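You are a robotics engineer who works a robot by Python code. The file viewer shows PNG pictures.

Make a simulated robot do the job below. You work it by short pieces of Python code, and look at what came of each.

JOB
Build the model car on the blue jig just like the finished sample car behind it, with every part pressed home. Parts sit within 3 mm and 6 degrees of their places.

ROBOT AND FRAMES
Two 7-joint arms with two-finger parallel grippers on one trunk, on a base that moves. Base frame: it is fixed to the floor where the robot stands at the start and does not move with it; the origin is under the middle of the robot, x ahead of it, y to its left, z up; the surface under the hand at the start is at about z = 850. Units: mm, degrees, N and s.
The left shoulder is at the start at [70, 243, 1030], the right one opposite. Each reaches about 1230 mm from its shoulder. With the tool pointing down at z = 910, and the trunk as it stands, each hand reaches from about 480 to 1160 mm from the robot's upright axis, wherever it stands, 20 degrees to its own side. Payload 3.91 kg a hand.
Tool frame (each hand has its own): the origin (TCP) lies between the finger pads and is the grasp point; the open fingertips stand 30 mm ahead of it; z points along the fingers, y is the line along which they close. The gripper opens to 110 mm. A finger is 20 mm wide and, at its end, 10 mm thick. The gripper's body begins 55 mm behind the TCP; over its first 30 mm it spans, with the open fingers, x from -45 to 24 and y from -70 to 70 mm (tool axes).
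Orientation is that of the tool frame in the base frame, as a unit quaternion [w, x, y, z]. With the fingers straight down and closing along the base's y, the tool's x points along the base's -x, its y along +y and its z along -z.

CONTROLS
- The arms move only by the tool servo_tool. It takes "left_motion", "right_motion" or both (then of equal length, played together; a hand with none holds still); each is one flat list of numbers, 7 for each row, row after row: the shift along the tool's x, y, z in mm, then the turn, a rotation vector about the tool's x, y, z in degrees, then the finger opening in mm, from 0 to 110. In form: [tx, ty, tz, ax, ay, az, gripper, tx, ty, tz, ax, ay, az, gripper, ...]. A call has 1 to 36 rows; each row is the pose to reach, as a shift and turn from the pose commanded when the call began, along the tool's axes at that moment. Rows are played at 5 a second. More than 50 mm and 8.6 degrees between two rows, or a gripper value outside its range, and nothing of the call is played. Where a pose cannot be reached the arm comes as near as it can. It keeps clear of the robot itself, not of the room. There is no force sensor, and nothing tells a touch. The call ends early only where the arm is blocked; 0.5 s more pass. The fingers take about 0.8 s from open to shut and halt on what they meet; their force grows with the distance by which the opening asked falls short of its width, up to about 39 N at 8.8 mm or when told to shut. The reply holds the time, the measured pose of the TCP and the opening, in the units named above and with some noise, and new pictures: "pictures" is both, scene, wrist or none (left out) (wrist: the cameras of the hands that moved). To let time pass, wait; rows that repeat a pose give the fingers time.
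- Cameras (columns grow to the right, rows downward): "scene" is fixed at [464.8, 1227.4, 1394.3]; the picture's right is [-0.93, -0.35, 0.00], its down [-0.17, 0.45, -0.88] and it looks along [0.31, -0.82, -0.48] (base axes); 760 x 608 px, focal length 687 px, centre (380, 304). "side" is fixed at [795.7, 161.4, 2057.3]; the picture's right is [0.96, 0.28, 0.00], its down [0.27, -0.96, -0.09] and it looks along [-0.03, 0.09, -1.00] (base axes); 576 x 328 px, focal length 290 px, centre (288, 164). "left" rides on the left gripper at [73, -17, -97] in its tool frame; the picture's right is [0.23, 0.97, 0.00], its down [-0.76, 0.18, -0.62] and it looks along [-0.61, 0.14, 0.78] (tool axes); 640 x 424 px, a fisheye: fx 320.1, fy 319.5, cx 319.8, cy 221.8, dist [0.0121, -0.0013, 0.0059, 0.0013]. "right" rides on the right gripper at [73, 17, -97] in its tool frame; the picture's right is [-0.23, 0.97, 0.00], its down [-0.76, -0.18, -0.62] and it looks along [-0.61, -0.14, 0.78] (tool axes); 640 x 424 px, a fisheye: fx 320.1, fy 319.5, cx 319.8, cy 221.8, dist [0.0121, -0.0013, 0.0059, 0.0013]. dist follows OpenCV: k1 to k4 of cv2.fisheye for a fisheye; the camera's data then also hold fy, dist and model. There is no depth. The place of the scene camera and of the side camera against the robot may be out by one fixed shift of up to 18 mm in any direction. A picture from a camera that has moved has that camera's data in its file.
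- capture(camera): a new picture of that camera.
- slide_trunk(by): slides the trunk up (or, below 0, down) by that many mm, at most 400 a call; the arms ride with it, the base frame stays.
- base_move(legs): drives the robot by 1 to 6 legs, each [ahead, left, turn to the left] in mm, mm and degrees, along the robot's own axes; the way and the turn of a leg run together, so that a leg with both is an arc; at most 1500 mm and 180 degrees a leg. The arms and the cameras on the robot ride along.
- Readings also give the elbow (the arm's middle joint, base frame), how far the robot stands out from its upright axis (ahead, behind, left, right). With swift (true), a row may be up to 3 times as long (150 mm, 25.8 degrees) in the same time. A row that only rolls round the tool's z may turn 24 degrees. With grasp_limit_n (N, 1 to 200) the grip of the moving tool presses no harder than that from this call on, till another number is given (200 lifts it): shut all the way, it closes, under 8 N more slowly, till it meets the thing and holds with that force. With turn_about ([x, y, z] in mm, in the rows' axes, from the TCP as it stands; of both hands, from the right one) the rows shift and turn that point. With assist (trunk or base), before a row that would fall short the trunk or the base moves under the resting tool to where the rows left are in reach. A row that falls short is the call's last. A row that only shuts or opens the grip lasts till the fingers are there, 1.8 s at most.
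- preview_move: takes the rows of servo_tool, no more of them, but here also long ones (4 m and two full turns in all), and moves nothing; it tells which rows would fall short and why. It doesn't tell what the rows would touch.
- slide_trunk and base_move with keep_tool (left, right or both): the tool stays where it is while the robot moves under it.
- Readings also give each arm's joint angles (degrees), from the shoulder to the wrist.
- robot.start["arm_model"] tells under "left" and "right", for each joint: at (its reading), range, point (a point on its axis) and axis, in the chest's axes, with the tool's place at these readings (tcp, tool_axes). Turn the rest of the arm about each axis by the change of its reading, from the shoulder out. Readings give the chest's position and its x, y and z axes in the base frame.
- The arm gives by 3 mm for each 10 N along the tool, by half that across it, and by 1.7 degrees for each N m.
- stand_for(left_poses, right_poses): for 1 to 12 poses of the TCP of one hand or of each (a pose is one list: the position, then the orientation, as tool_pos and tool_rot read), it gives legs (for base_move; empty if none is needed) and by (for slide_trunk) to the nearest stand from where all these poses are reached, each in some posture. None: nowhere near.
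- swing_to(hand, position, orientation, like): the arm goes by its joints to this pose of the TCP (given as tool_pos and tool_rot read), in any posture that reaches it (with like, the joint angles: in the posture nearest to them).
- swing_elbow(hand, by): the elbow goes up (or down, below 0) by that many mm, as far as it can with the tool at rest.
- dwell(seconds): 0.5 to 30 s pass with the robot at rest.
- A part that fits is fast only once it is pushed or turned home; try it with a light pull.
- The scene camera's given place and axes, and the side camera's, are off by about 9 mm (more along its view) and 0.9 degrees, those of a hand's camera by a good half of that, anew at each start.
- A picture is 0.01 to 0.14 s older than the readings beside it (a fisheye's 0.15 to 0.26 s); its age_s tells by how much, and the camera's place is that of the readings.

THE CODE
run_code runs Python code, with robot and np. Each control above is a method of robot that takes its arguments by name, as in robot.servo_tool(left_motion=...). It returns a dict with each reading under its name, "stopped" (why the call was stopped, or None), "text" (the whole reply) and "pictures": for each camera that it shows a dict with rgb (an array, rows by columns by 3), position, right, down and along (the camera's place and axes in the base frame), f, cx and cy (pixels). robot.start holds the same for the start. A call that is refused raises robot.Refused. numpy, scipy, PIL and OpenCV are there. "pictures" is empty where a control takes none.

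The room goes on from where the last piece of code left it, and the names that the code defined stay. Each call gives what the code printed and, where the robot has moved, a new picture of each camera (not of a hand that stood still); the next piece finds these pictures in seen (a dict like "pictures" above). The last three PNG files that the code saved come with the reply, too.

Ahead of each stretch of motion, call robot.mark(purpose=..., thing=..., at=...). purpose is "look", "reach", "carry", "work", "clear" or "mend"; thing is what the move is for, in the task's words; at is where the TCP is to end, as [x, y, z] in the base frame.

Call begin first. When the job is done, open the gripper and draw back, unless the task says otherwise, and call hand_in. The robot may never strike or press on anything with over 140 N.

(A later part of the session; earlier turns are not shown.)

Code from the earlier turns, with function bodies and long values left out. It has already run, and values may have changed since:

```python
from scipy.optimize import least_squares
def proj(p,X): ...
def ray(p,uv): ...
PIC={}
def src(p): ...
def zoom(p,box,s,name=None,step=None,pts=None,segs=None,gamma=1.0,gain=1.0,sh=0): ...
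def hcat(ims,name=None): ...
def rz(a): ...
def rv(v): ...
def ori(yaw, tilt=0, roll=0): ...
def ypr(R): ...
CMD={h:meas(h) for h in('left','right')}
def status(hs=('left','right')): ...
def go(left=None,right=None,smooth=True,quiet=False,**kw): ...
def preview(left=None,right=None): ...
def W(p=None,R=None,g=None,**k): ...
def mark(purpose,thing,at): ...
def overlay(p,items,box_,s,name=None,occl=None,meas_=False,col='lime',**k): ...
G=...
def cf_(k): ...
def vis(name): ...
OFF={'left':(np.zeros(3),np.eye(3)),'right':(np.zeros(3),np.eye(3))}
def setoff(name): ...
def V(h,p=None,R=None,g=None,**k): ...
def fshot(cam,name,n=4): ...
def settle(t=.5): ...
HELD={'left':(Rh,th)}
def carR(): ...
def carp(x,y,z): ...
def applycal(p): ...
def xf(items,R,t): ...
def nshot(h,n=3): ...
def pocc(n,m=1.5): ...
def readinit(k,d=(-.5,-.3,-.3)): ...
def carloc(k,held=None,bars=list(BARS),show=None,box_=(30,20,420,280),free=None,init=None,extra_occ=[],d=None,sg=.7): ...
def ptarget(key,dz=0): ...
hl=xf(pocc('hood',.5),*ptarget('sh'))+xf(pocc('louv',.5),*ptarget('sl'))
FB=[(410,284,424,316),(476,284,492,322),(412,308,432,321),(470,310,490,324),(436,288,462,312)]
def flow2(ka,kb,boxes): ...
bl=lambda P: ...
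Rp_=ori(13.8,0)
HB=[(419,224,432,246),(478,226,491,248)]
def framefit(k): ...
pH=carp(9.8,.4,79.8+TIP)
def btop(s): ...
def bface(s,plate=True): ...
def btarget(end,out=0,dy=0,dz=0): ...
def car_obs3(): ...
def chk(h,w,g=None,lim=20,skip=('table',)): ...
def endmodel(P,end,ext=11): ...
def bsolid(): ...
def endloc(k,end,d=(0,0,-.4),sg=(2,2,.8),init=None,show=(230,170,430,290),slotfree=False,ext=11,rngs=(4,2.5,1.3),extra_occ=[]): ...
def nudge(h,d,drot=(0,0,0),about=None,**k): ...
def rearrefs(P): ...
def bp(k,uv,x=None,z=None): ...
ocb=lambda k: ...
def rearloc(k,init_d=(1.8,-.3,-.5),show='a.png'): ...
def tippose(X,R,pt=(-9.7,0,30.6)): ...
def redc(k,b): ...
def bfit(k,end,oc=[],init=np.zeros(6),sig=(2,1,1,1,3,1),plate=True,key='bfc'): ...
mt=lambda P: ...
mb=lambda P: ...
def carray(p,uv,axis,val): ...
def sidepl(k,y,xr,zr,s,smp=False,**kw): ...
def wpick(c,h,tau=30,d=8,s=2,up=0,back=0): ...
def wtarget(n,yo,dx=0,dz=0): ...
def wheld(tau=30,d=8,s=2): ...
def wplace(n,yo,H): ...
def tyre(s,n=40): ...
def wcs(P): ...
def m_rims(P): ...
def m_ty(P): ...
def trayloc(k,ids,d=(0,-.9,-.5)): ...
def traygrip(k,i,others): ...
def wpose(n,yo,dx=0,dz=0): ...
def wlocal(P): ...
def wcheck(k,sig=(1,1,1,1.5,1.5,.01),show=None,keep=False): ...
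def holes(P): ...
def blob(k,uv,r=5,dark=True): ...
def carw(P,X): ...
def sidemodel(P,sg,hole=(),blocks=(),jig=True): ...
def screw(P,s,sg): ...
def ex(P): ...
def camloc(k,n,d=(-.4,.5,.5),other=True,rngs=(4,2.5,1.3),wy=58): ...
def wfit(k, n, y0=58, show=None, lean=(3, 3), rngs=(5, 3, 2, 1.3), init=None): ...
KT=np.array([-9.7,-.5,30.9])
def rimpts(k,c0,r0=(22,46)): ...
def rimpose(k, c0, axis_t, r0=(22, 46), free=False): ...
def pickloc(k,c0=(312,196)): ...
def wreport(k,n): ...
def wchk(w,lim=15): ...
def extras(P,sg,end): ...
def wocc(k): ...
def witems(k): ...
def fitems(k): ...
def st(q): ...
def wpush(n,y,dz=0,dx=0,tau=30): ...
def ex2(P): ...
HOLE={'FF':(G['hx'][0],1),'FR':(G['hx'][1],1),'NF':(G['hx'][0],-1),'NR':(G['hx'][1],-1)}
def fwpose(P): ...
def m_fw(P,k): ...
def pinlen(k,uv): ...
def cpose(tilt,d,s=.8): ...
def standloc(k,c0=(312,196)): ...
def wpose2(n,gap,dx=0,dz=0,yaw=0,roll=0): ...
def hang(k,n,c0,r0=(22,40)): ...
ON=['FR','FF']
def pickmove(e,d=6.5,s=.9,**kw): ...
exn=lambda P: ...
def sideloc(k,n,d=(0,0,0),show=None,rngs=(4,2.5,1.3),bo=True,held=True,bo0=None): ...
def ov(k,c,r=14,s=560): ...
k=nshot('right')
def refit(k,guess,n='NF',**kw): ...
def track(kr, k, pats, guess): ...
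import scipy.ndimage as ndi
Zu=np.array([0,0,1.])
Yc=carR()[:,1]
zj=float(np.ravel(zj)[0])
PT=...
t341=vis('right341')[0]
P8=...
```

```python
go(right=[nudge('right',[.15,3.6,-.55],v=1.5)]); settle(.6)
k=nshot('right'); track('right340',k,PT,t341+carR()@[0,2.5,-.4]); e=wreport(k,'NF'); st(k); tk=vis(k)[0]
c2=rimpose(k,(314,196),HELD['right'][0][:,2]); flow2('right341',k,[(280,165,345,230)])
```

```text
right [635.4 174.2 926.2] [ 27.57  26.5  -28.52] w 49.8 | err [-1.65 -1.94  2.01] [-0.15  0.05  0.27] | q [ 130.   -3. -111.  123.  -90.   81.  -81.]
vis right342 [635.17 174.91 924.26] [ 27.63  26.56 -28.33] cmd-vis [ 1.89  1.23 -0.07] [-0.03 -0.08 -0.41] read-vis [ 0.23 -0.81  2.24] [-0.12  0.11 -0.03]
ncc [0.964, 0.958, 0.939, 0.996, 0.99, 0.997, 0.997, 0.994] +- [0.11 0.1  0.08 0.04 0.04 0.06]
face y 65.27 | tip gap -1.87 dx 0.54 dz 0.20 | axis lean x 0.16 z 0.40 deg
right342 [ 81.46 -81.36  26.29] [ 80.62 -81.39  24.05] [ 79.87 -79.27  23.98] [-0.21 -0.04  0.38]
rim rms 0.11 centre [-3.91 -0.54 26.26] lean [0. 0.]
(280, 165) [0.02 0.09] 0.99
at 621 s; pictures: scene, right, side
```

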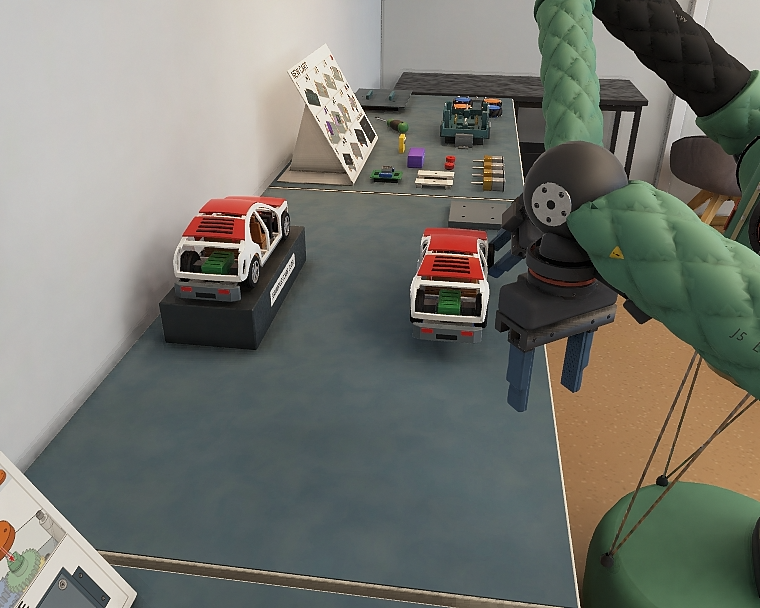

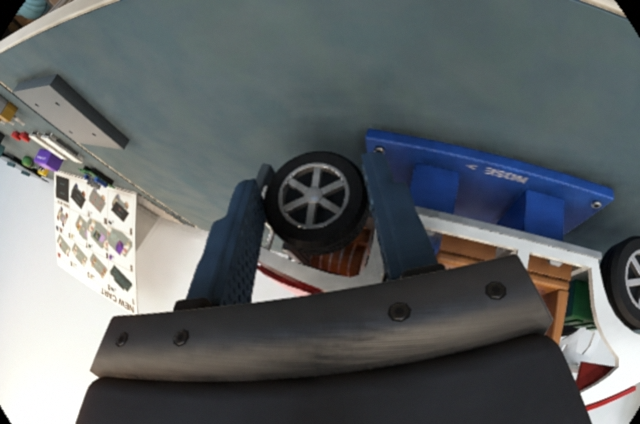

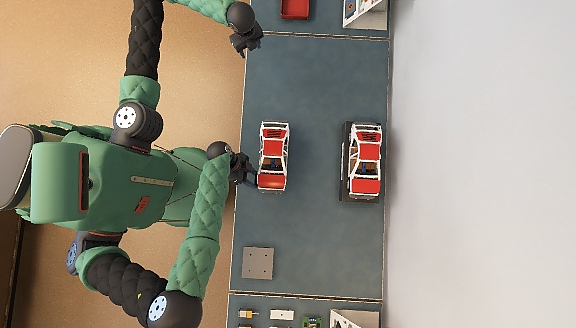

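```python
fshot('scene','scene102',4)
go(right=[nudge('right',[-.3,5.2,-.2],v=1.5)]); settle(.6)
k=nshot('right'); track('right340',k,[PT[i] for i in(0,1,2,3,4,5,7)],tk+carR()@[-.3,5,-.2]); e=wreport(k,'NF'); st(k); tk=vis(k)[0]
c2=rimpose(k,(314,196),HELD['right'][0][:,2]); flow2('right341',k,[(280,165,345,230)])
fshot('scene','scene103',4); flow2('scene102','scene103',FB[:4]+HB)
zoom(PIC[k],(200,100,460,300),5,'a.png',gamma=.6)
```

```text
right [640.5 176.8 926.1] [ 27.01  26.54 -28.25] w 49.8 | err [-1.53 -0.88  2.11] [ 0.08  0.12 -0.17] | q [ 130.   -3. -112.  122.  -90.   81.  -81.]
vis right343 [640.42 177.19 923.3 ] [ 27.22  26.75 -28.32] cmd-vis [1.61 0.49 0.69] [-0.13  0.09 -0.01] read-vis [ 0.28 -0.49  2.8 ] [-0.04  0.21 -0.18]
ncc [0.977, 0.984, 0.872, 0.972, 0.994, 0.997, 0.995] +- [0.11 0.09 0.07 0.04 0.05 0.06]
face y 59.63 | tip gap -7.51 dx -0.12 dz -0.62 | axis lean x -0.25 z 0.21 deg
right343 [ 80.2  -75.59  25.89] [ 79.66 -75.75  23.09] [ 79.57 -74.07  23.78] [-0.1   0.11 -0.17]
rim rms 0.12 centre [-3.84 -0.5  26.18] lean [0. 0.]
(280, 165) [-0.02  0.02] 0.997
(410, 284) [-0.03  0.01] 1.0
(476, 284) [0.   0.01] 1.0
(412, 308) [0.01 0.01] 1.0
(470, 310) [-0.01  0.  ] 1.0
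(419, 224) [-0.03  0.  ] 1.0
(478, 226) [-0.13 -0.01] 0.969
at 623 s; pictures: scene, right, side, a.png
```

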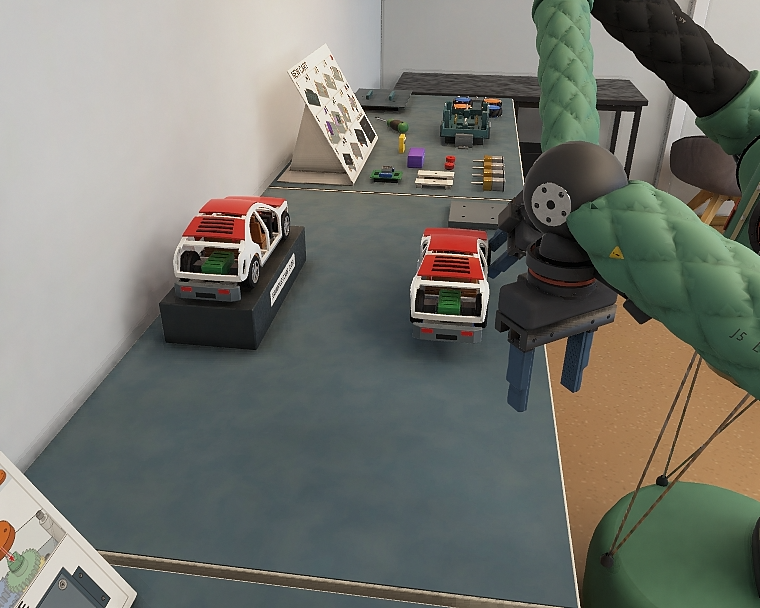

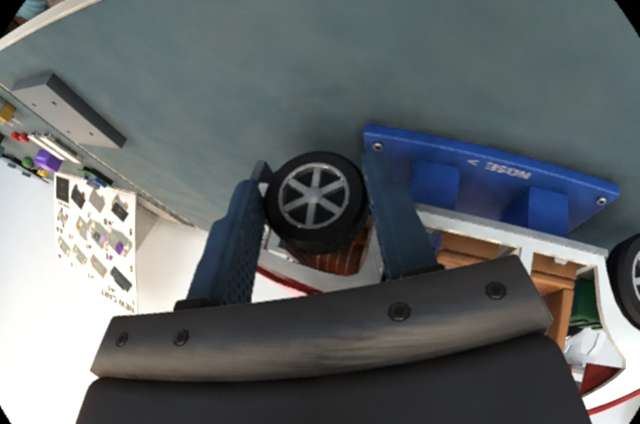

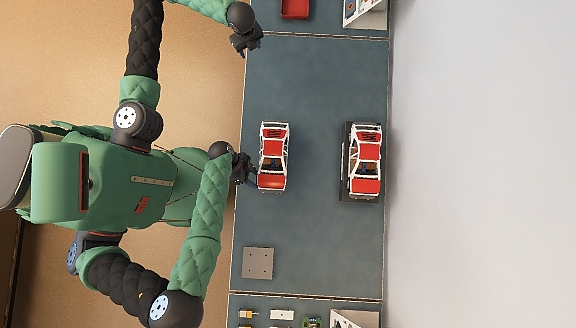

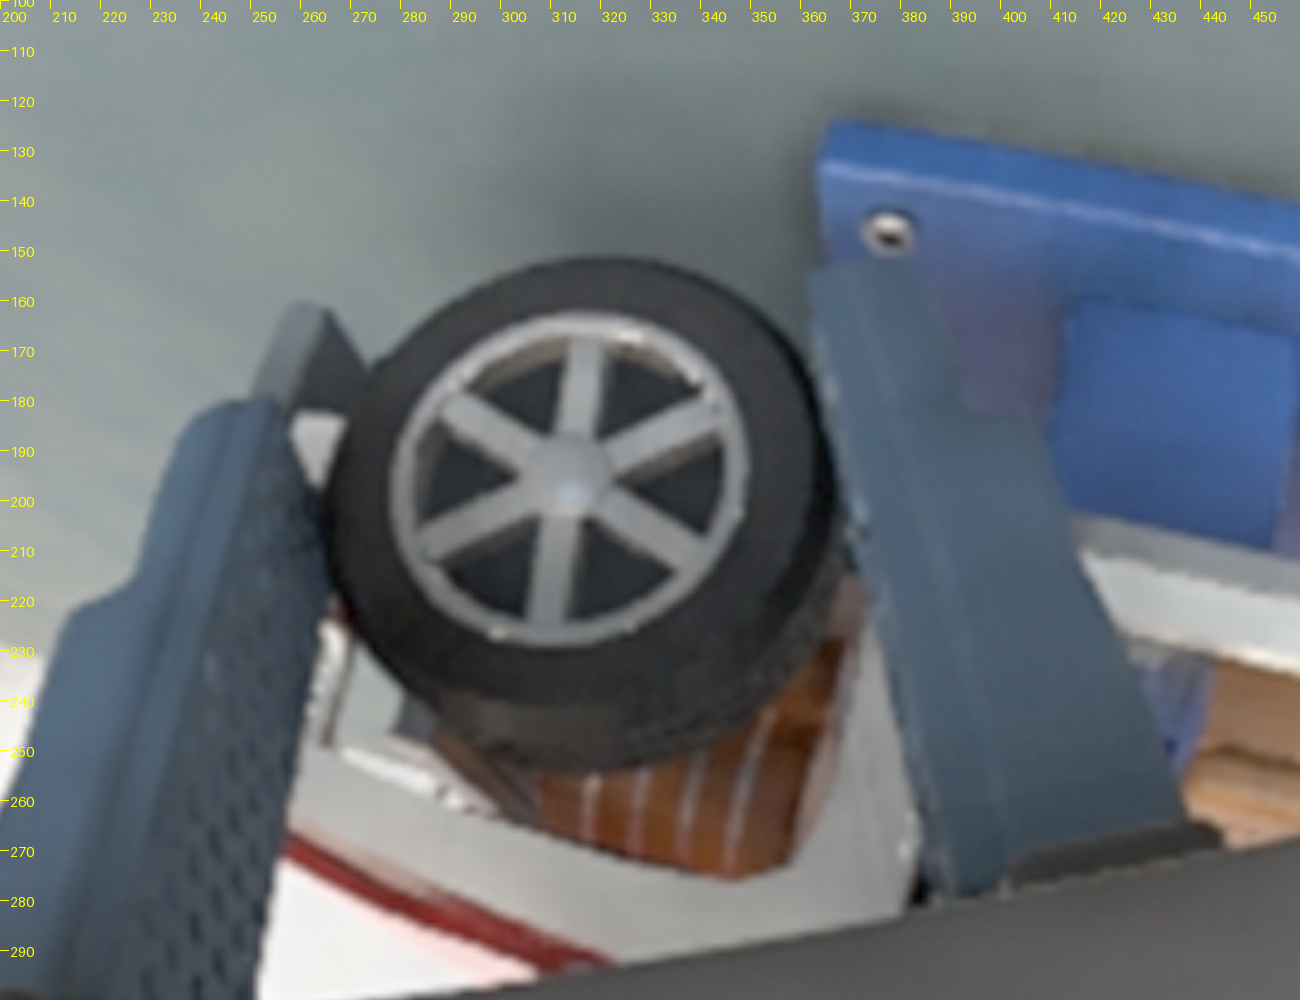

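```python
mark('clear','near front wheel',CMD['right'][0])
go(right=[W(g=55.5,n=1),W(g=55.5,n=4)],smooth=False,grasp_limit_n=5); settle(); status(['right'])
k=nshot('right'); track('right340',k,[PT[i] for i in(0,1,3,4,5,7)],tk); st(k); tk=vis(k)[0]; hang(k,'NF',(313,194))
fshot('scene','scene104',4); flow2('scene102','scene104',FB[:4]+HB)
zoom(PIC[k],(200,100,460,300),5,'a.png',gamma=.6)
```

```text
right [640.9 176.1 927.7] [ 27.1   26.24 -28.43] w 55.0 | err [-1.13 -1.58  3.71] [-0.2   0.32 -0.16] | q [ 130.   -3. -112.  122.  -90.   81.  -82.]
right [640.9 176.1 927.7] [ 27.1   26.24 -28.43] w 54.8 | err [-1.13 -1.58  3.71] [-0.2   0.32 -0.16] | q [ 130.   -3. -112.  122.  -90.   81.  -82.]
vis right344 [640.35 176.22 924.37] [ 27.17  26.46 -28.72] cmd-vis [ 1.68  1.45 -0.38] [ 0.32 -0.01  0.21] read-vis [ 0.55 -0.12  3.33] [0.13 0.31 0.05]
ncc [0.981, 0.958, 0.966, 0.994, 0.996, 0.994] +- [0.11 0.11 0.08 0.04 0.05 0.07]
right344 [ 80.83 -75.54  27.49] [ 80.58 -76.04  24.16] [ 79.57 -74.07  23.78] [-0.36 -0.12 -0.16]
rms 0.14 face: dx 0.89 y 59.36 dz -3.85  lean x 2.3 z -6.3 | at mouth dx 0.00 dz -1.46
(410, 284) [-0.01  0.04] 0.999
(476, 284) [ 0.02 -0.  ] 1.0
(412, 308) [-0.    0.03] 0.998
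(470, 310) [ 0.   -0.01] 1.0
(419, 224) [-0.02  0.02] 0.999
(478, 226) [-0.14 -0.07] 0.955
at 625 s; pictures: scene, right, side, a.png
```

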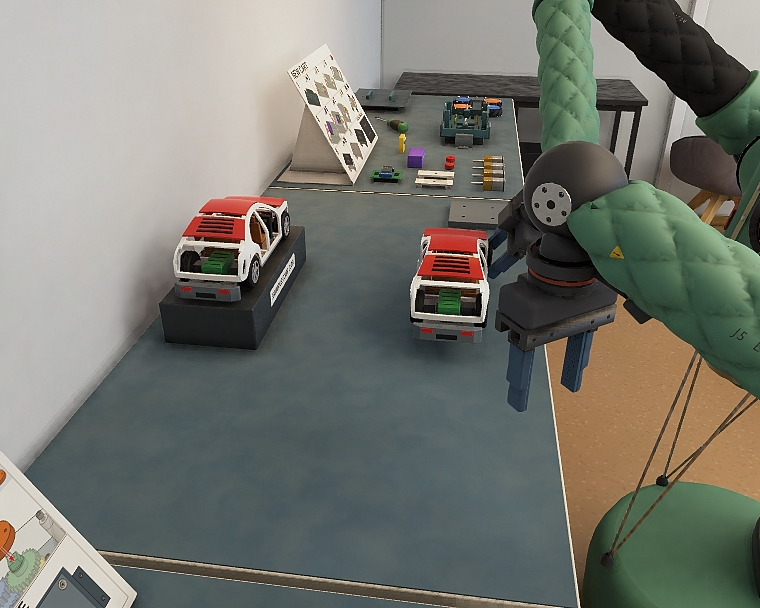

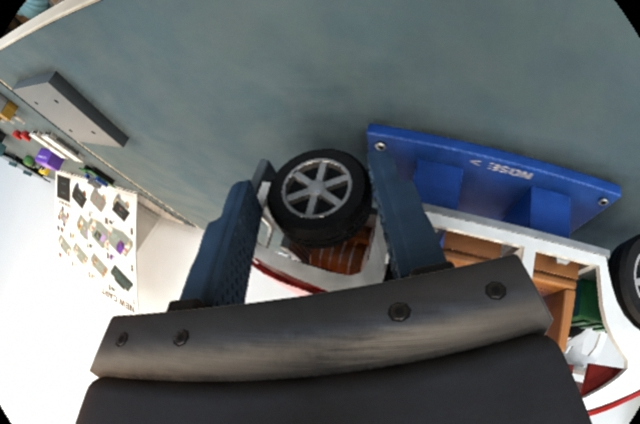

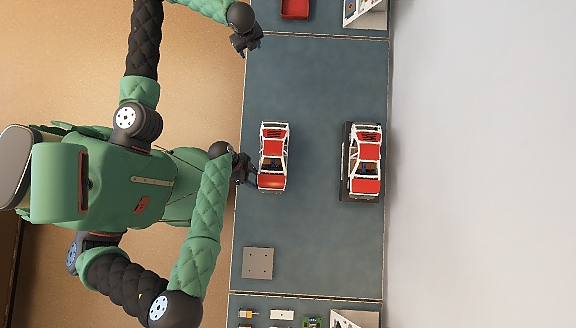

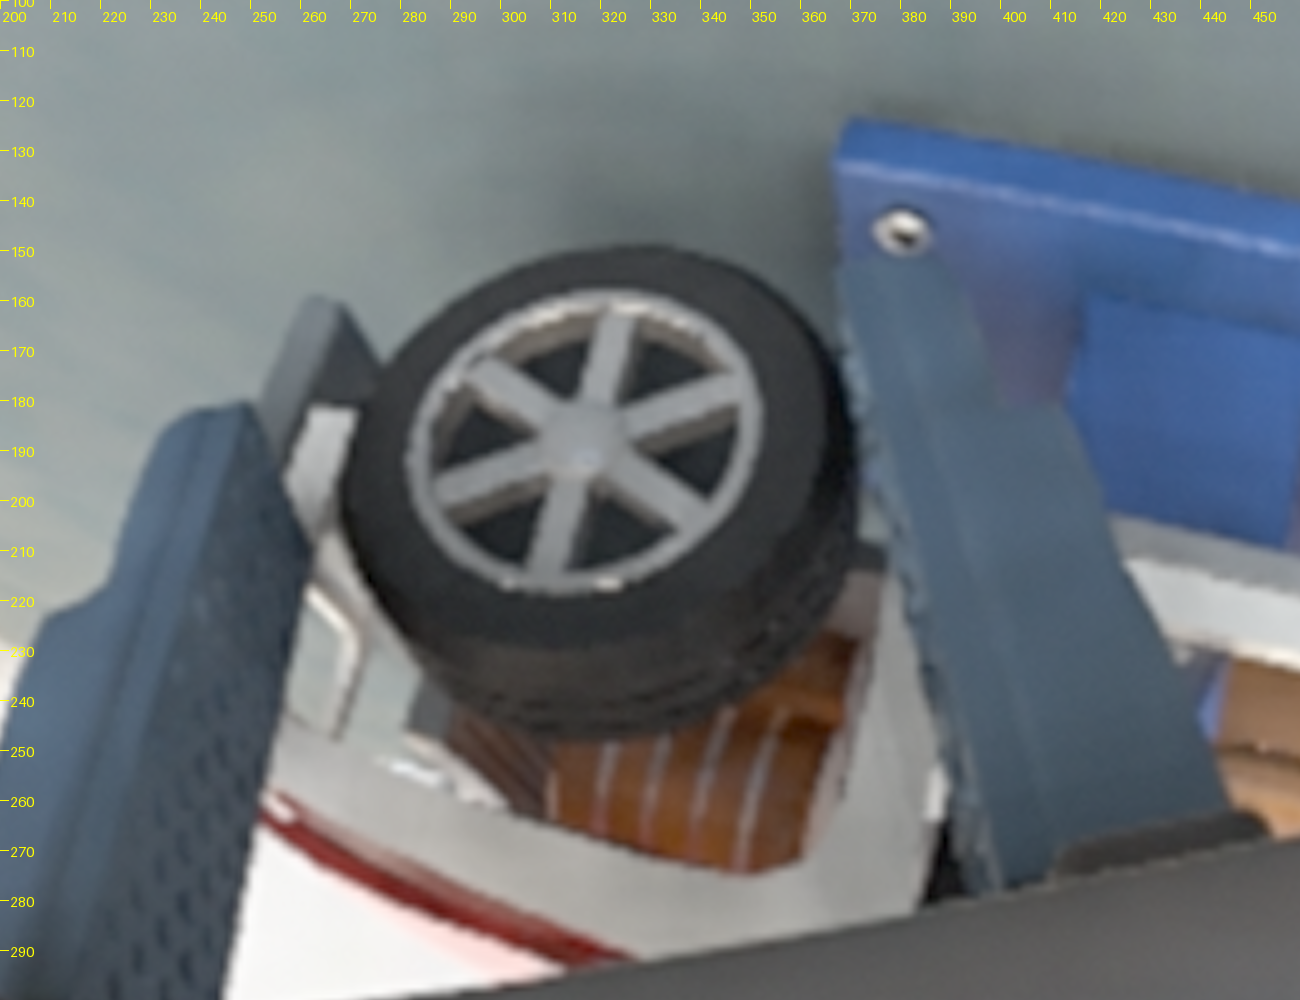

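```python
go(right=[nudge('right',[0,-3,-.4],v=1.5),nudge('right',[0.2,-14,-1.6],v=4)]); settle(.6)
k=nshot('right'); track('right340',k,PT,tk+carR()@[-.5,-11,-2.5]); st(k); tk=vis(k)[0]; hang(k,'NF',tuple(proj(PIC[k],np.array([wtarget('NF',59.4,dz=-3.8)[1]]))[0]))
fshot('scene','scene105',4); flow2('scene102','scene105',FB[:4]+HB)
zoom(PIC[k],(200,100,460,300),5,'a.png',gamma=.6)
```

```text
right [630.  173.  922.6] [ 27.15  26.48 -28.39] w 55.7 | err [ 1.52 -1.14  0.22] [-0.05  0.12 -0.09] | q [ 130.   -3. -111.  124.  -90.   81.  -80.]
vis right345 [628.26 173.41 922.65] [ 27.32  26.43 -28.3 ] cmd-vis [ 0.22  0.73 -0.27] [ 0.01 -0.21 -0.12] read-vis [ 1.94 -0.31 -0.15] [ 0.06 -0.06 -0.18]
ncc [0.961, 0.982, 0.921, 0.989, 0.989, 0.999, 0.998, 0.994] +- [0.12 0.1  0.08 0.04 0.04 0.06]
right345 [ 81.19 -86.65  22.29] [ 80.42 -88.45  22.44] [ 79.77 -88.07  22.18] [-0.13  0.08 -0.06]
rms 0.11 face: dx 1.16 y 58.99 dz -3.75  lean x 2.5 z -5.9 | at mouth dx 0.22 dz -1.54
(410, 284) [-0.02 -0.03] 0.998
(476, 284) [0.02 0.01] 1.0
(412, 308) [0.01 0.01] 1.0
(470, 310) [ 0.02 -0.01] 0.999
(419, 224) [0.02 0.02] 1.0
(478, 226) [0.09 0.17] 0.967
at 627 s; pictures: scene, right, side, a.png
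```

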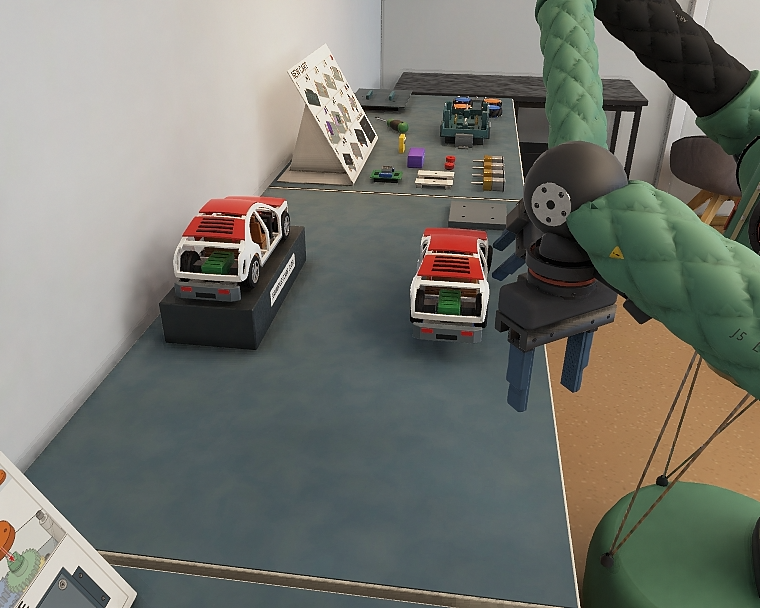

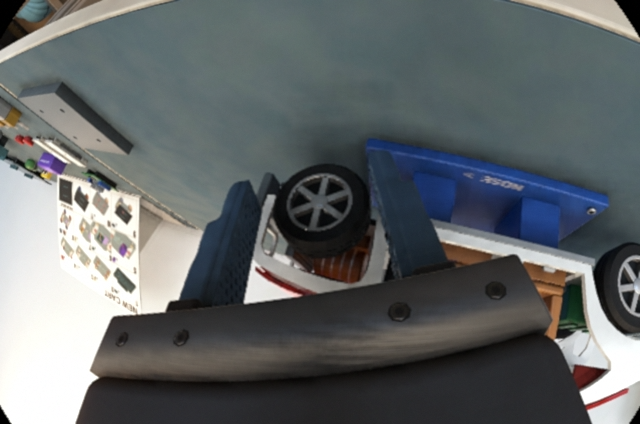

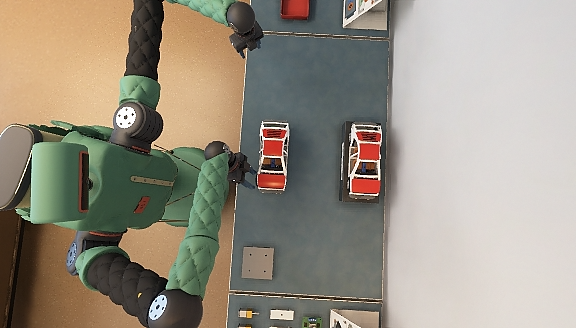

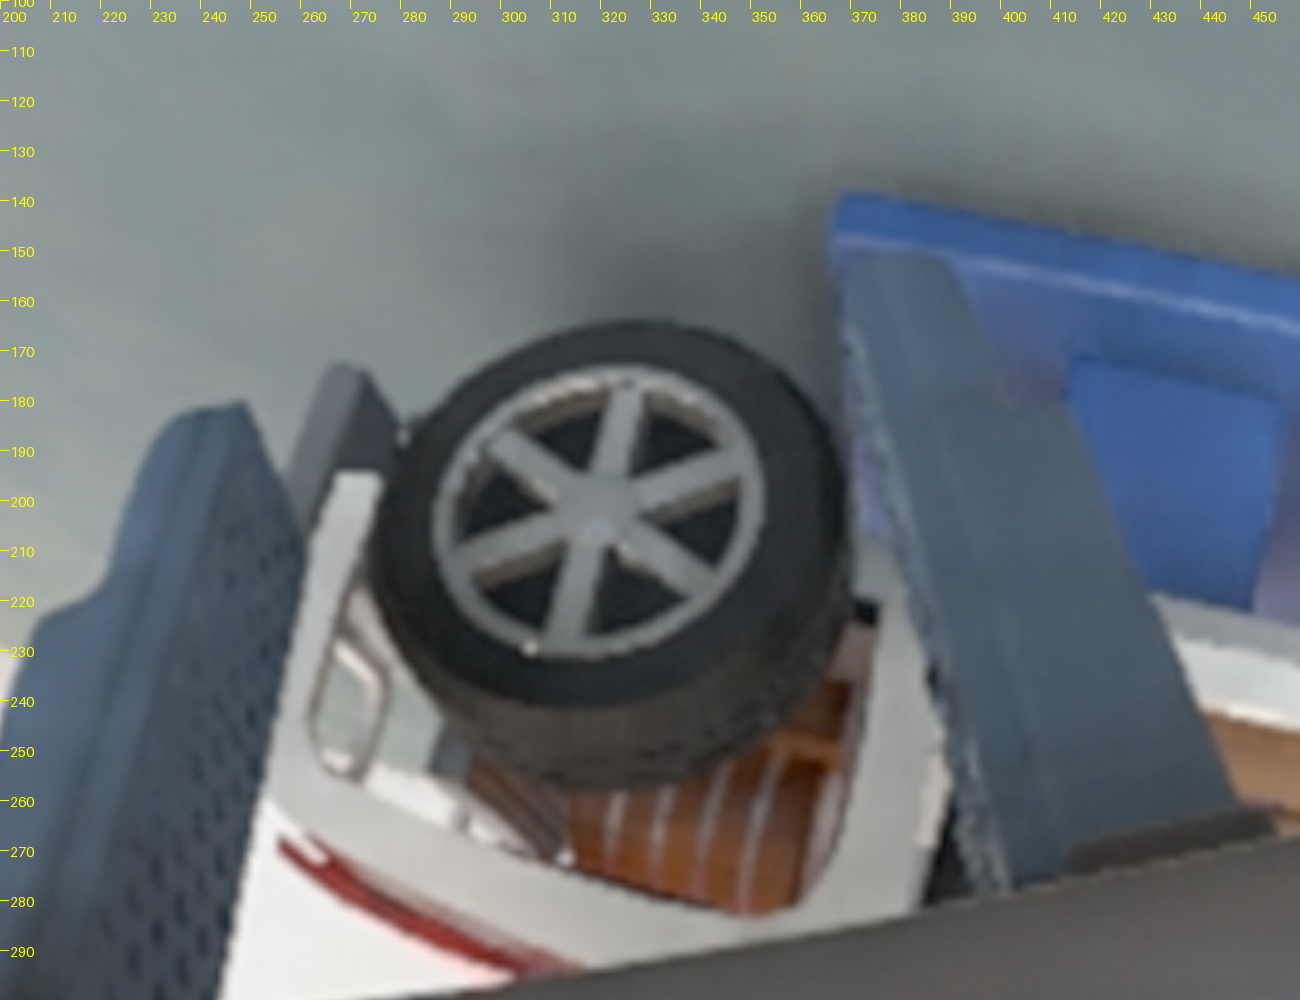

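```python
def wpush2(n,y,dz=0,dx=0,roll=0):
    x,sg=HOLE[n]; R=rv(carR()[:,1]*roll)@wpush(n,y)[1]; return carp(x+dx,sg*y,4.9+dz)-R@KT,R
def corner(k,n):
    x,sg=HOLE[n]; t,R=vis(k); c=(t+R@KT-G['car'][:3])@carR(); print('corner dx %.2f y %.2f dz %.2f'%(c[0]-x,sg*c[1],c[2]-4.9))
corner(k,'NF'); print(ypr(wpush2('NF',63,roll=-25)[1]))
OFF['right']=(np.array([1.6,.6,.2]),rz(-.25))
w3=V('right',*wpush2('NF',55.3,dz=-.3,dx=0,roll=-25),v=1.5)
mark('work','near front wheel',w3['p'])
go(right=[W(g=0,n=1),W(g=0,n=3)],smooth=False,grasp_limit_n=200,quiet=True)
go(right=[V('right',*wpush2('NF',62.5,dz=-3.7,dx=1.0,roll=-25),v=2),V('right',*wpush2('NF',59,dz=-1.5,dx=.4,roll=-25),v=1.5),w3]); settle()
k=nshot('right'); track('right340',k,[PT[i] for i in(0,1,2,3,4,5,7)],wpush2('NF',57.5,dz=-.3,roll=-25)[0]); st(k); corner(k,'NF'); tk=vis(k)[0]
zoom(PIC[k],(200,100,460,300),5,'a.png',gamma=.6)
```

```text
corner dx 1.06 y 64.82 dz -2.31
[ 27.5   26.95 -28.3 ]
right [637.1 175.2 925.1] [ 27.26  26.71 -28.5 ] w 0.1 | err [-1.58 -1.95  0.43] [-0.27  0.14 -0.08] | q [ 131.   -3. -112.  123.  -90.   81.  -81.]
vis right346 [636.27 176.29 924.86] [ 27.38  26.81 -28.38] cmd-vis [ 2.41  0.86 -0.19] [ 0.13 -0.09 -0.1 ] read-vis [ 0.93 -0.89  0.34] [-0.13  0.13 -0.3 ]
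ncc [0.975, 0.96, 0.887, 0.955, 0.987, 0.998, 0.994] +- [0.12 0.09 0.08 0.04 0.05 0.06]
right346 [ 80.63 -79.3   24.99] [ 79.54 -79.99  24.65] [ 79.28 -77.44  24.46] [-0.28 -0.19 -0.2 ]
corner dx 0.15 y 56.22 dz 0.06
at 631 s; pictures: scene, right, side, a.png
```

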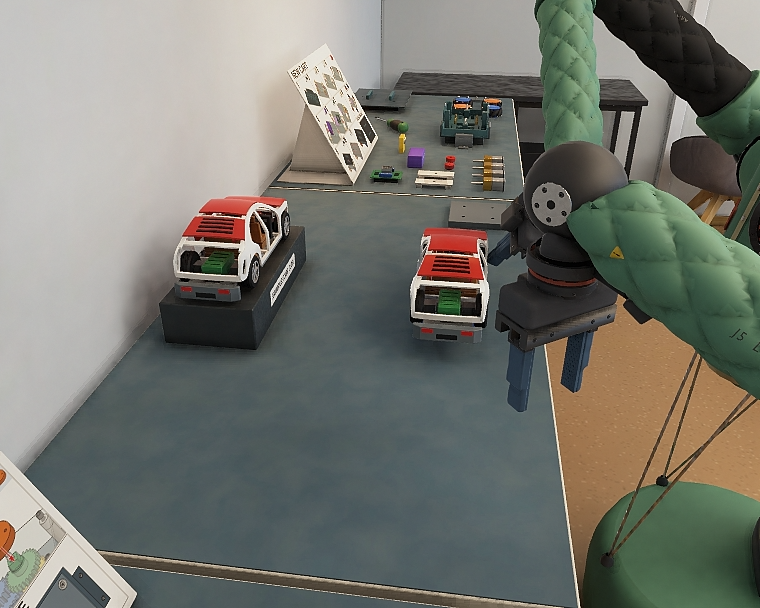

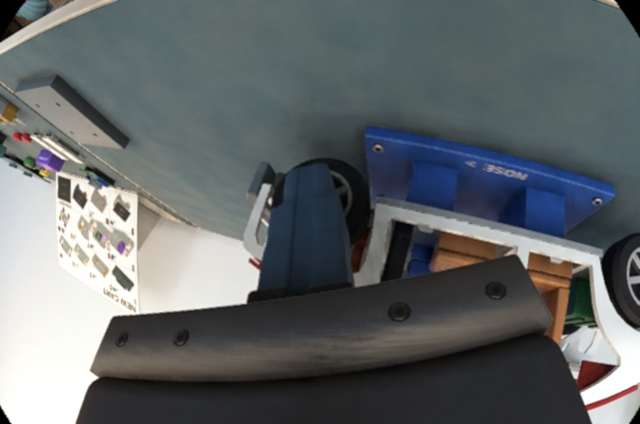

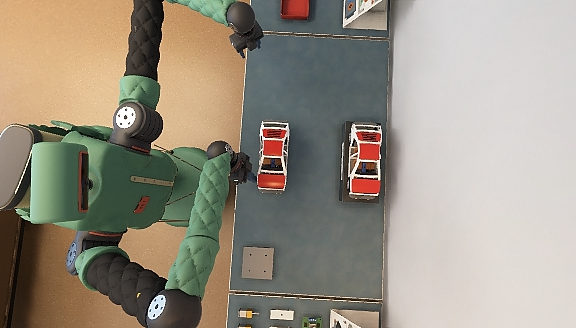

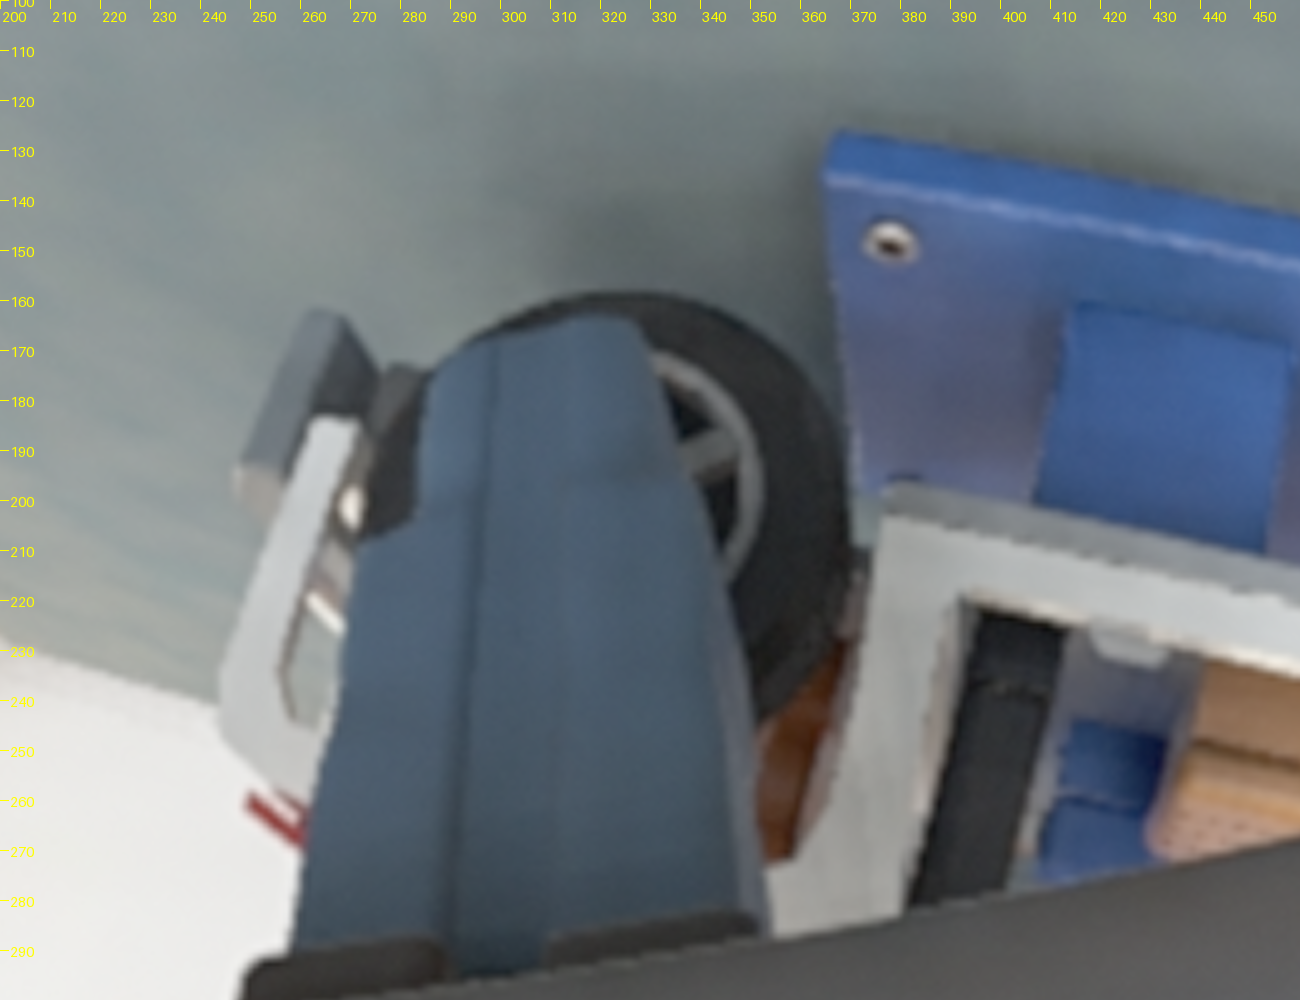

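```python
go(right=[nudge('right',[-0.2,6.3,-.6],v=1.5),W(n=2)]); settle()
k=nshot('right'); track('right340',k,[PT[i] for i in(0,1,2,3,4,5,7)],tk); st(k); corner(k,'NF'); tk=vis(k)[0]
fshot('scene','scene106',4); flow2('scene102','scene106',FB[:4]+HB)
```

```text
right [637.3 176.7 926.4] [ 26.77  25.74 -28.2 ] w 0.1 | err [-7.45 -2.15  2.33] [-0.47  1.12 -0.44] | q [ 130.   -3. -112.  122.  -89.   81.  -82.]
vis right347 [636.52 177.8  924.77] [ 26.97  26.01 -28.39] cmd-vis [ 8.23  1.04 -0.7 ] [ 0.5  -0.79  0.32] read-vis [ 0.78 -1.1   1.53] [ 0.03  0.33 -0.12]
ncc [0.977, 0.969, 0.936, 0.958, 0.991, 0.998, 0.991] +- [0.11 0.09 0.07 0.04 0.05 0.05]
right347 [ 79.39 -78.89  26.09] [ 78.13 -79.38  24.56] [ 79.08 -71.14  23.86] [-1.2  -0.19 -0.44]
corner dx -1.01 y 55.95 dz -0.31
(410, 284) [0.06 0.04] 0.998
(476, 284) [0.09 0.02] 0.999
(412, 308) [-0.01  0.01] 1.0
(470, 310) [0.09 0.01] 0.998
(419, 224) [-0.   -0.01] 0.999
(478, 226) [0.18 0.15] 0.943
at 634 s; pictures: scene, side
```

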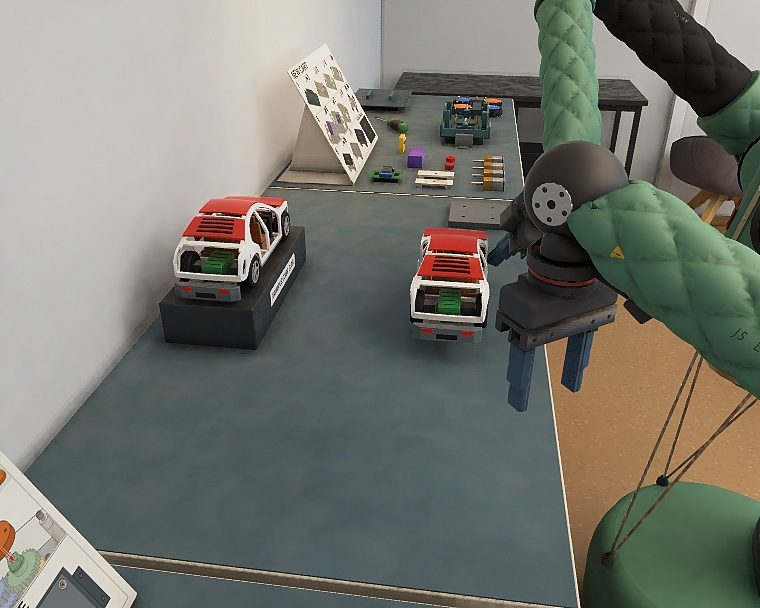

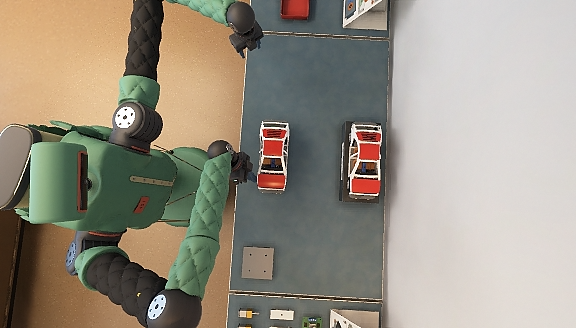

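```python
OFF['right']=(np.array([2.0,1.2,0.3]),np.eye(3))
Rv=ori(13.8,22); pv=carp(35,-105,125)
for nm,X in[('NF',wtarget('NF',55.3)[1]),('NR',wtarget('NR',55.3)[1]),('roof',carp(-30,-40,84))]:
    Xt=Rv.T@(X-pv); c=Xt-[73,17,-97]; x=np.array([[-0.23,0.97,0],[-0.76,-0.18,-0.62],[-0.61,-0.14,0.78]])@c; th=np.arctan2(np.hypot(*x[:2]),x[2]); print(nm,(x[:2]/np.hypot(*x[:2])*th*320+[320,222]).round())
wps=[nudge('right',[0,-8,1.0],v=4),V('right',*wpush2('NF',72,roll=-25),v=8),V('right',*wpush2('NF',88,dz=30,dx=-8,roll=-18),v=25),V('right',pv,Rv,v=32)]
chk('right',wps,g=0,lim=14); preview(right=wps)
```

```text
NF [251. 128.]
NR [485.  85.]
roof [438. 193.]
right [643. 178. 924.] [(-5.5, 'fing', 'c_low'), (10.4, 'body', 'c_deck'), (10.4, 'body', 'c_low'), (11.5, 'fing', 'c_deck')]
right [639. 177. 925.] [(-1.7, 'fing', 'c_low'), (13.6, 'body', 'c_low')]
right [634. 176. 925.] [(3.8, 'fing', 'c_low')]
right [626. 175. 925.] [(11.6, 'fing', 'c_low')]
right every row is in reach
at 634 s; pictures: scene, side
```

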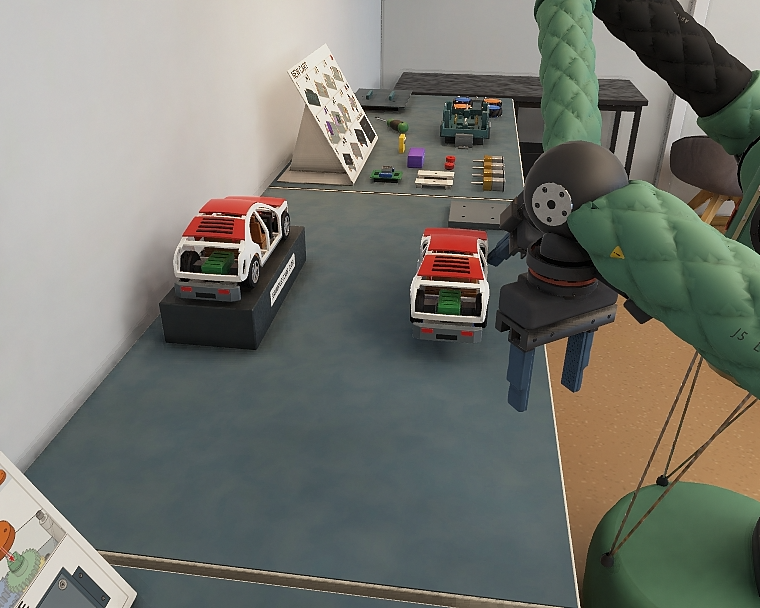

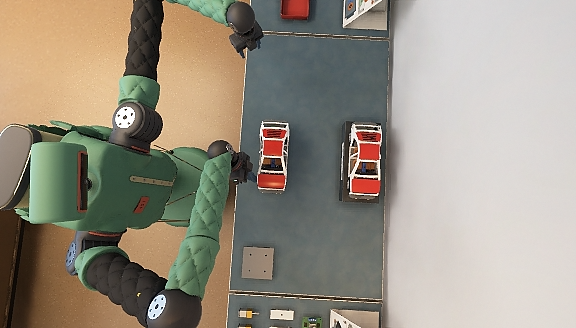

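```python
mark('clear','near front wheel',pv)
go(right=wps); settle(.6)
k=nshot('right',4); sideloc(k,'NF',d=(1,.5,.8),held=False,bo=False,show=(150,20,600,270))
for n in('NF','NR'): hang(k,n,tuple(proj(PIC[k],np.array([wtarget(n,55.3)[1]]))[0]),r0=(10,30))
fshot('scene','scene107',4); flow2('scene56','scene107',FB[:4]+HB)
```

```text
right [ 600.3  214.2 1027.8] [14.11 22.15 -0.31] w 0.1 | err [-3.   -0.61  2.32] [-0.24 -0.22  0.19] | q [128.   7. -97. 122. -81.  72. -80.]
right348:209/0.14
   v_right348 [-0.4  -2.38 -2.14 -0.01  0.02  0.1 ] +- [0.39 0.42 0.4  0.09 0.08 0.09]
vis right348 [ 601.6   213.1  1026.47] [13.75 21.91  0.24] cmd-vis [ 1.7   1.71 -1.  ] [-0.2  -0.14 -0.04] read-vis [1.1  1.4  1.13] [-0.15 -0.08 -0.26]
corner dx -53.25 y 84.32 dz 96.33
rms 0.20 face: dx -0.41 y 56.22 dz 0.02  lean x -0.4 z 0.7 | at mouth dx -0.28 dz -0.22
rms 0.13 face: dx 0.56 y 56.35 dz 0.81  lean x 0.3 z 0.5 | at mouth dx 0.45 dz 0.65
(410, 284) [-0.48 -0.14] 0.935
(476, 284) [-0.39 -0.11] 0.906
(412, 308) [-0.29 -0.25] 0.982
(470, 310) [-0.66 -0.35] 0.943
(419, 224) [-0.15 -0.44] 0.935
(478, 226) [-0.44 -0.17] 0.918
at 636 s; pictures: scene, right, side, a.png
```

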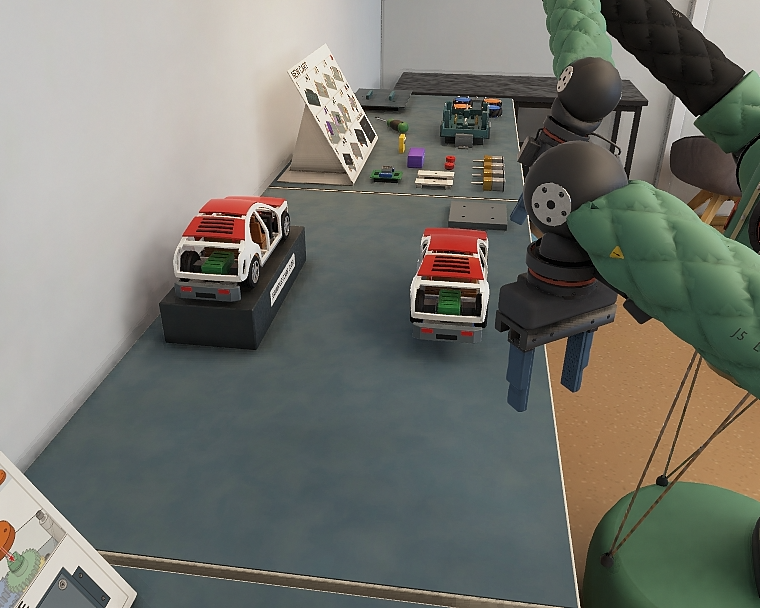

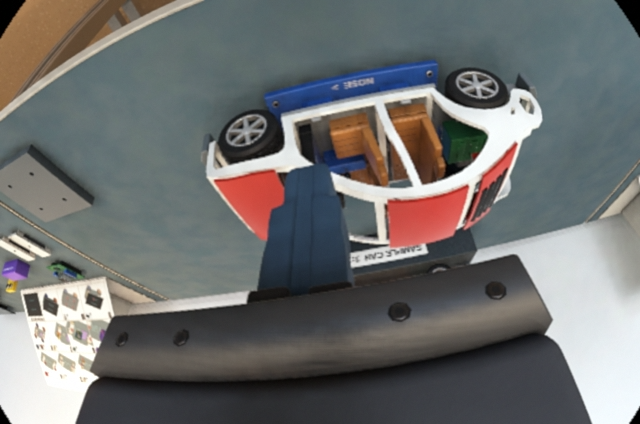

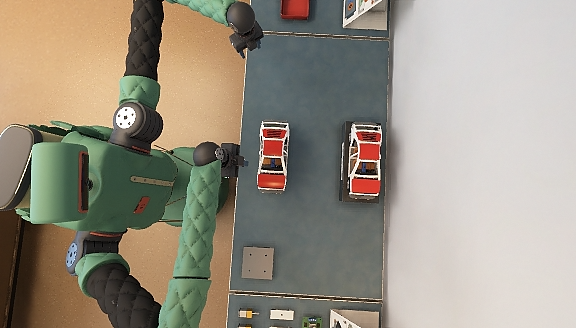

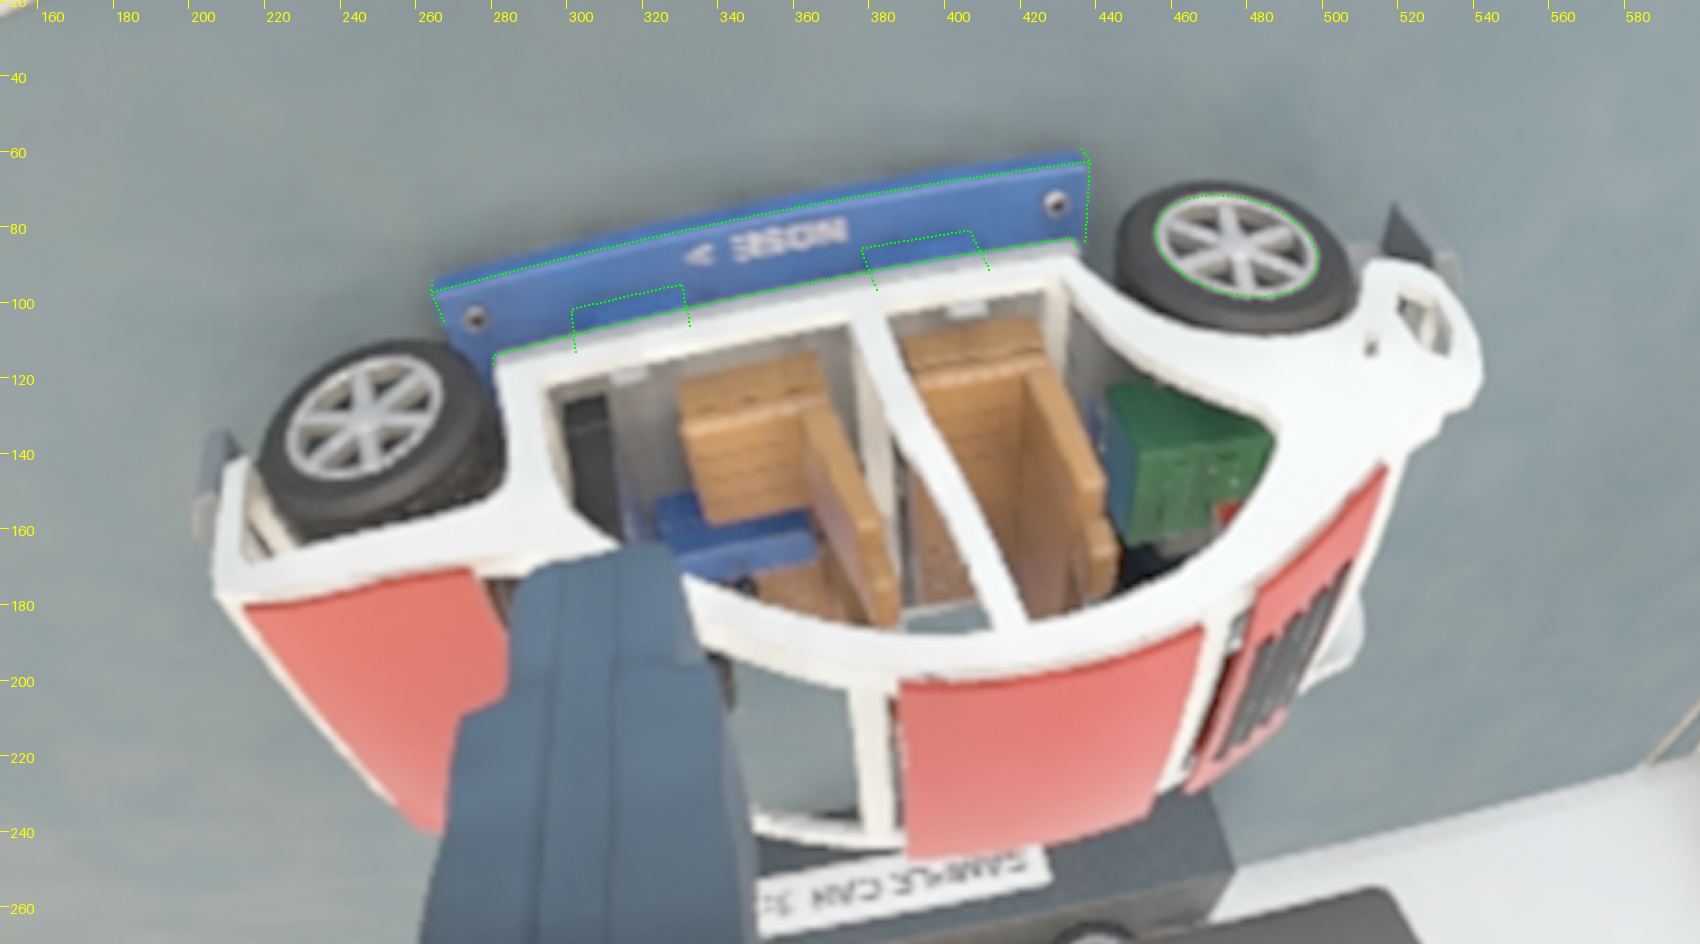

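```python
ON.append('NF')
print(pH,ypr(Rp_),FB,HB)
# earlier pictures near that pose
for q in PIC:
    if q.startswith('right') and 'tp' in PIC[q] and np.linalg.norm(PIC[q]['tp'][:2]-pH[:2])<10 and abs(PIC[q]['tp'][2]-pH[2])<45 and abs(ypr(PIC[q]['tR'])[0]-13.8)<5:
        print(q,'w',PIC[q].get('w'),((PIC[q]['tp']-G['car'][:3])@carR()).round(1),((vis(q)[0]-G['car'][:3])@carR()).round(1),((PIC[q]['cmd'][0]-G['car'][:3])@carR()).round(1),'v_'+q in G)
```

```text
[ 697.66  263.22 1011.42] [13.8 -0.   0. ] [(410, 284, 424, 316), (476, 284, 492, 322), (412, 308, 432, 321), (470, 310, 490, 324), (436, 288, 462, 312)] [(419, 224, 432, 246), (478, 226, 491, 248)]
right252 w 0.0 [ 10.3   2.2 118.1] [ 10.2   0.8 117.3] [  9.4   3.4 116.8] True
right253 w 0.0 [ 10.5   1.9 111. ] [ 10.    0.5 111.5] [ 8.7  3.1 95.3] True
right254 w 0.0 [  8.7   1.2 131.3] [  8.9  -0.3 132. ] [  8.7   3.1 130.8] True
at 636 s; pictures: none, as the robot has not moved
```

```python
wps=[W(carp(18,-35,146),ori(13.8,7),v=30),W(carp(9,2.5,136),Rp_,v=25),W(carp(9,3.1,117.5),Rp_,v=9)]
chk('right',wps,g=0,lim=10)
mark('reach','body frame',pH+[0,0,6])
go(right=wps); settle(.6)
k=nshot('right',4); carloc(k,None,extra_occ=hl+xf(pocc('roof',.5),*ptarget('sr')),d=(1.4,.3,.3),sg=1.2); st(k); st('right252')
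hcat([zoom(PIC['right252'],(150,60,500,290),2.6,gamma=.8),zoom(PIC[k],(150,60,500,290),2.6,gamma=.8)]).save('a.png')
```

```text
right [ 700.  265. 1022.] [(3.0, 'fing', 'c_roof')]
right [ 700.  265. 1018.] [(-0.9, 'fing', 'c_roof')]
right [ 700.4  263.3 1018.3] [13.67 -0.11  0.01] w 0.1 | err [ 0.32 -1.34  0.58] [-0.01  0.11 -0.13] | q [ 117.    4.  -97.  100.  -64.   81. -101.]
right349:231/0.70 bars:109/0.18 sill:56/0.19
   v_right349 [-1.05 -2.14 -3.84 -0.06 -0.01  0.39] +- [0.14 0.15 0.15 0.08 0.07 0.06]
vis right349 [ 698.57  263.85 1016.42] [14.05  0.03 -0.12] cmd-vis [1.51 0.79 1.3 ] [ 0.11  0.06 -0.25] read-vis [ 1.73 -0.45  1.98] [-0.01  0.05 -0.39]
right349 [ 10.25   3.01 118.18] [  9.41   1.44 116.2 ] [  9.    3.1 117.5] [-0.01 -0.11 -0.13]
right252 [ 10.26   2.19 118.08] [ 10.24   0.83 117.28] [  9.4    3.38 116.8 ] [-0.09 -0.28 -0.35]
at 639 s; pictures: scene, right, side, a.png
```

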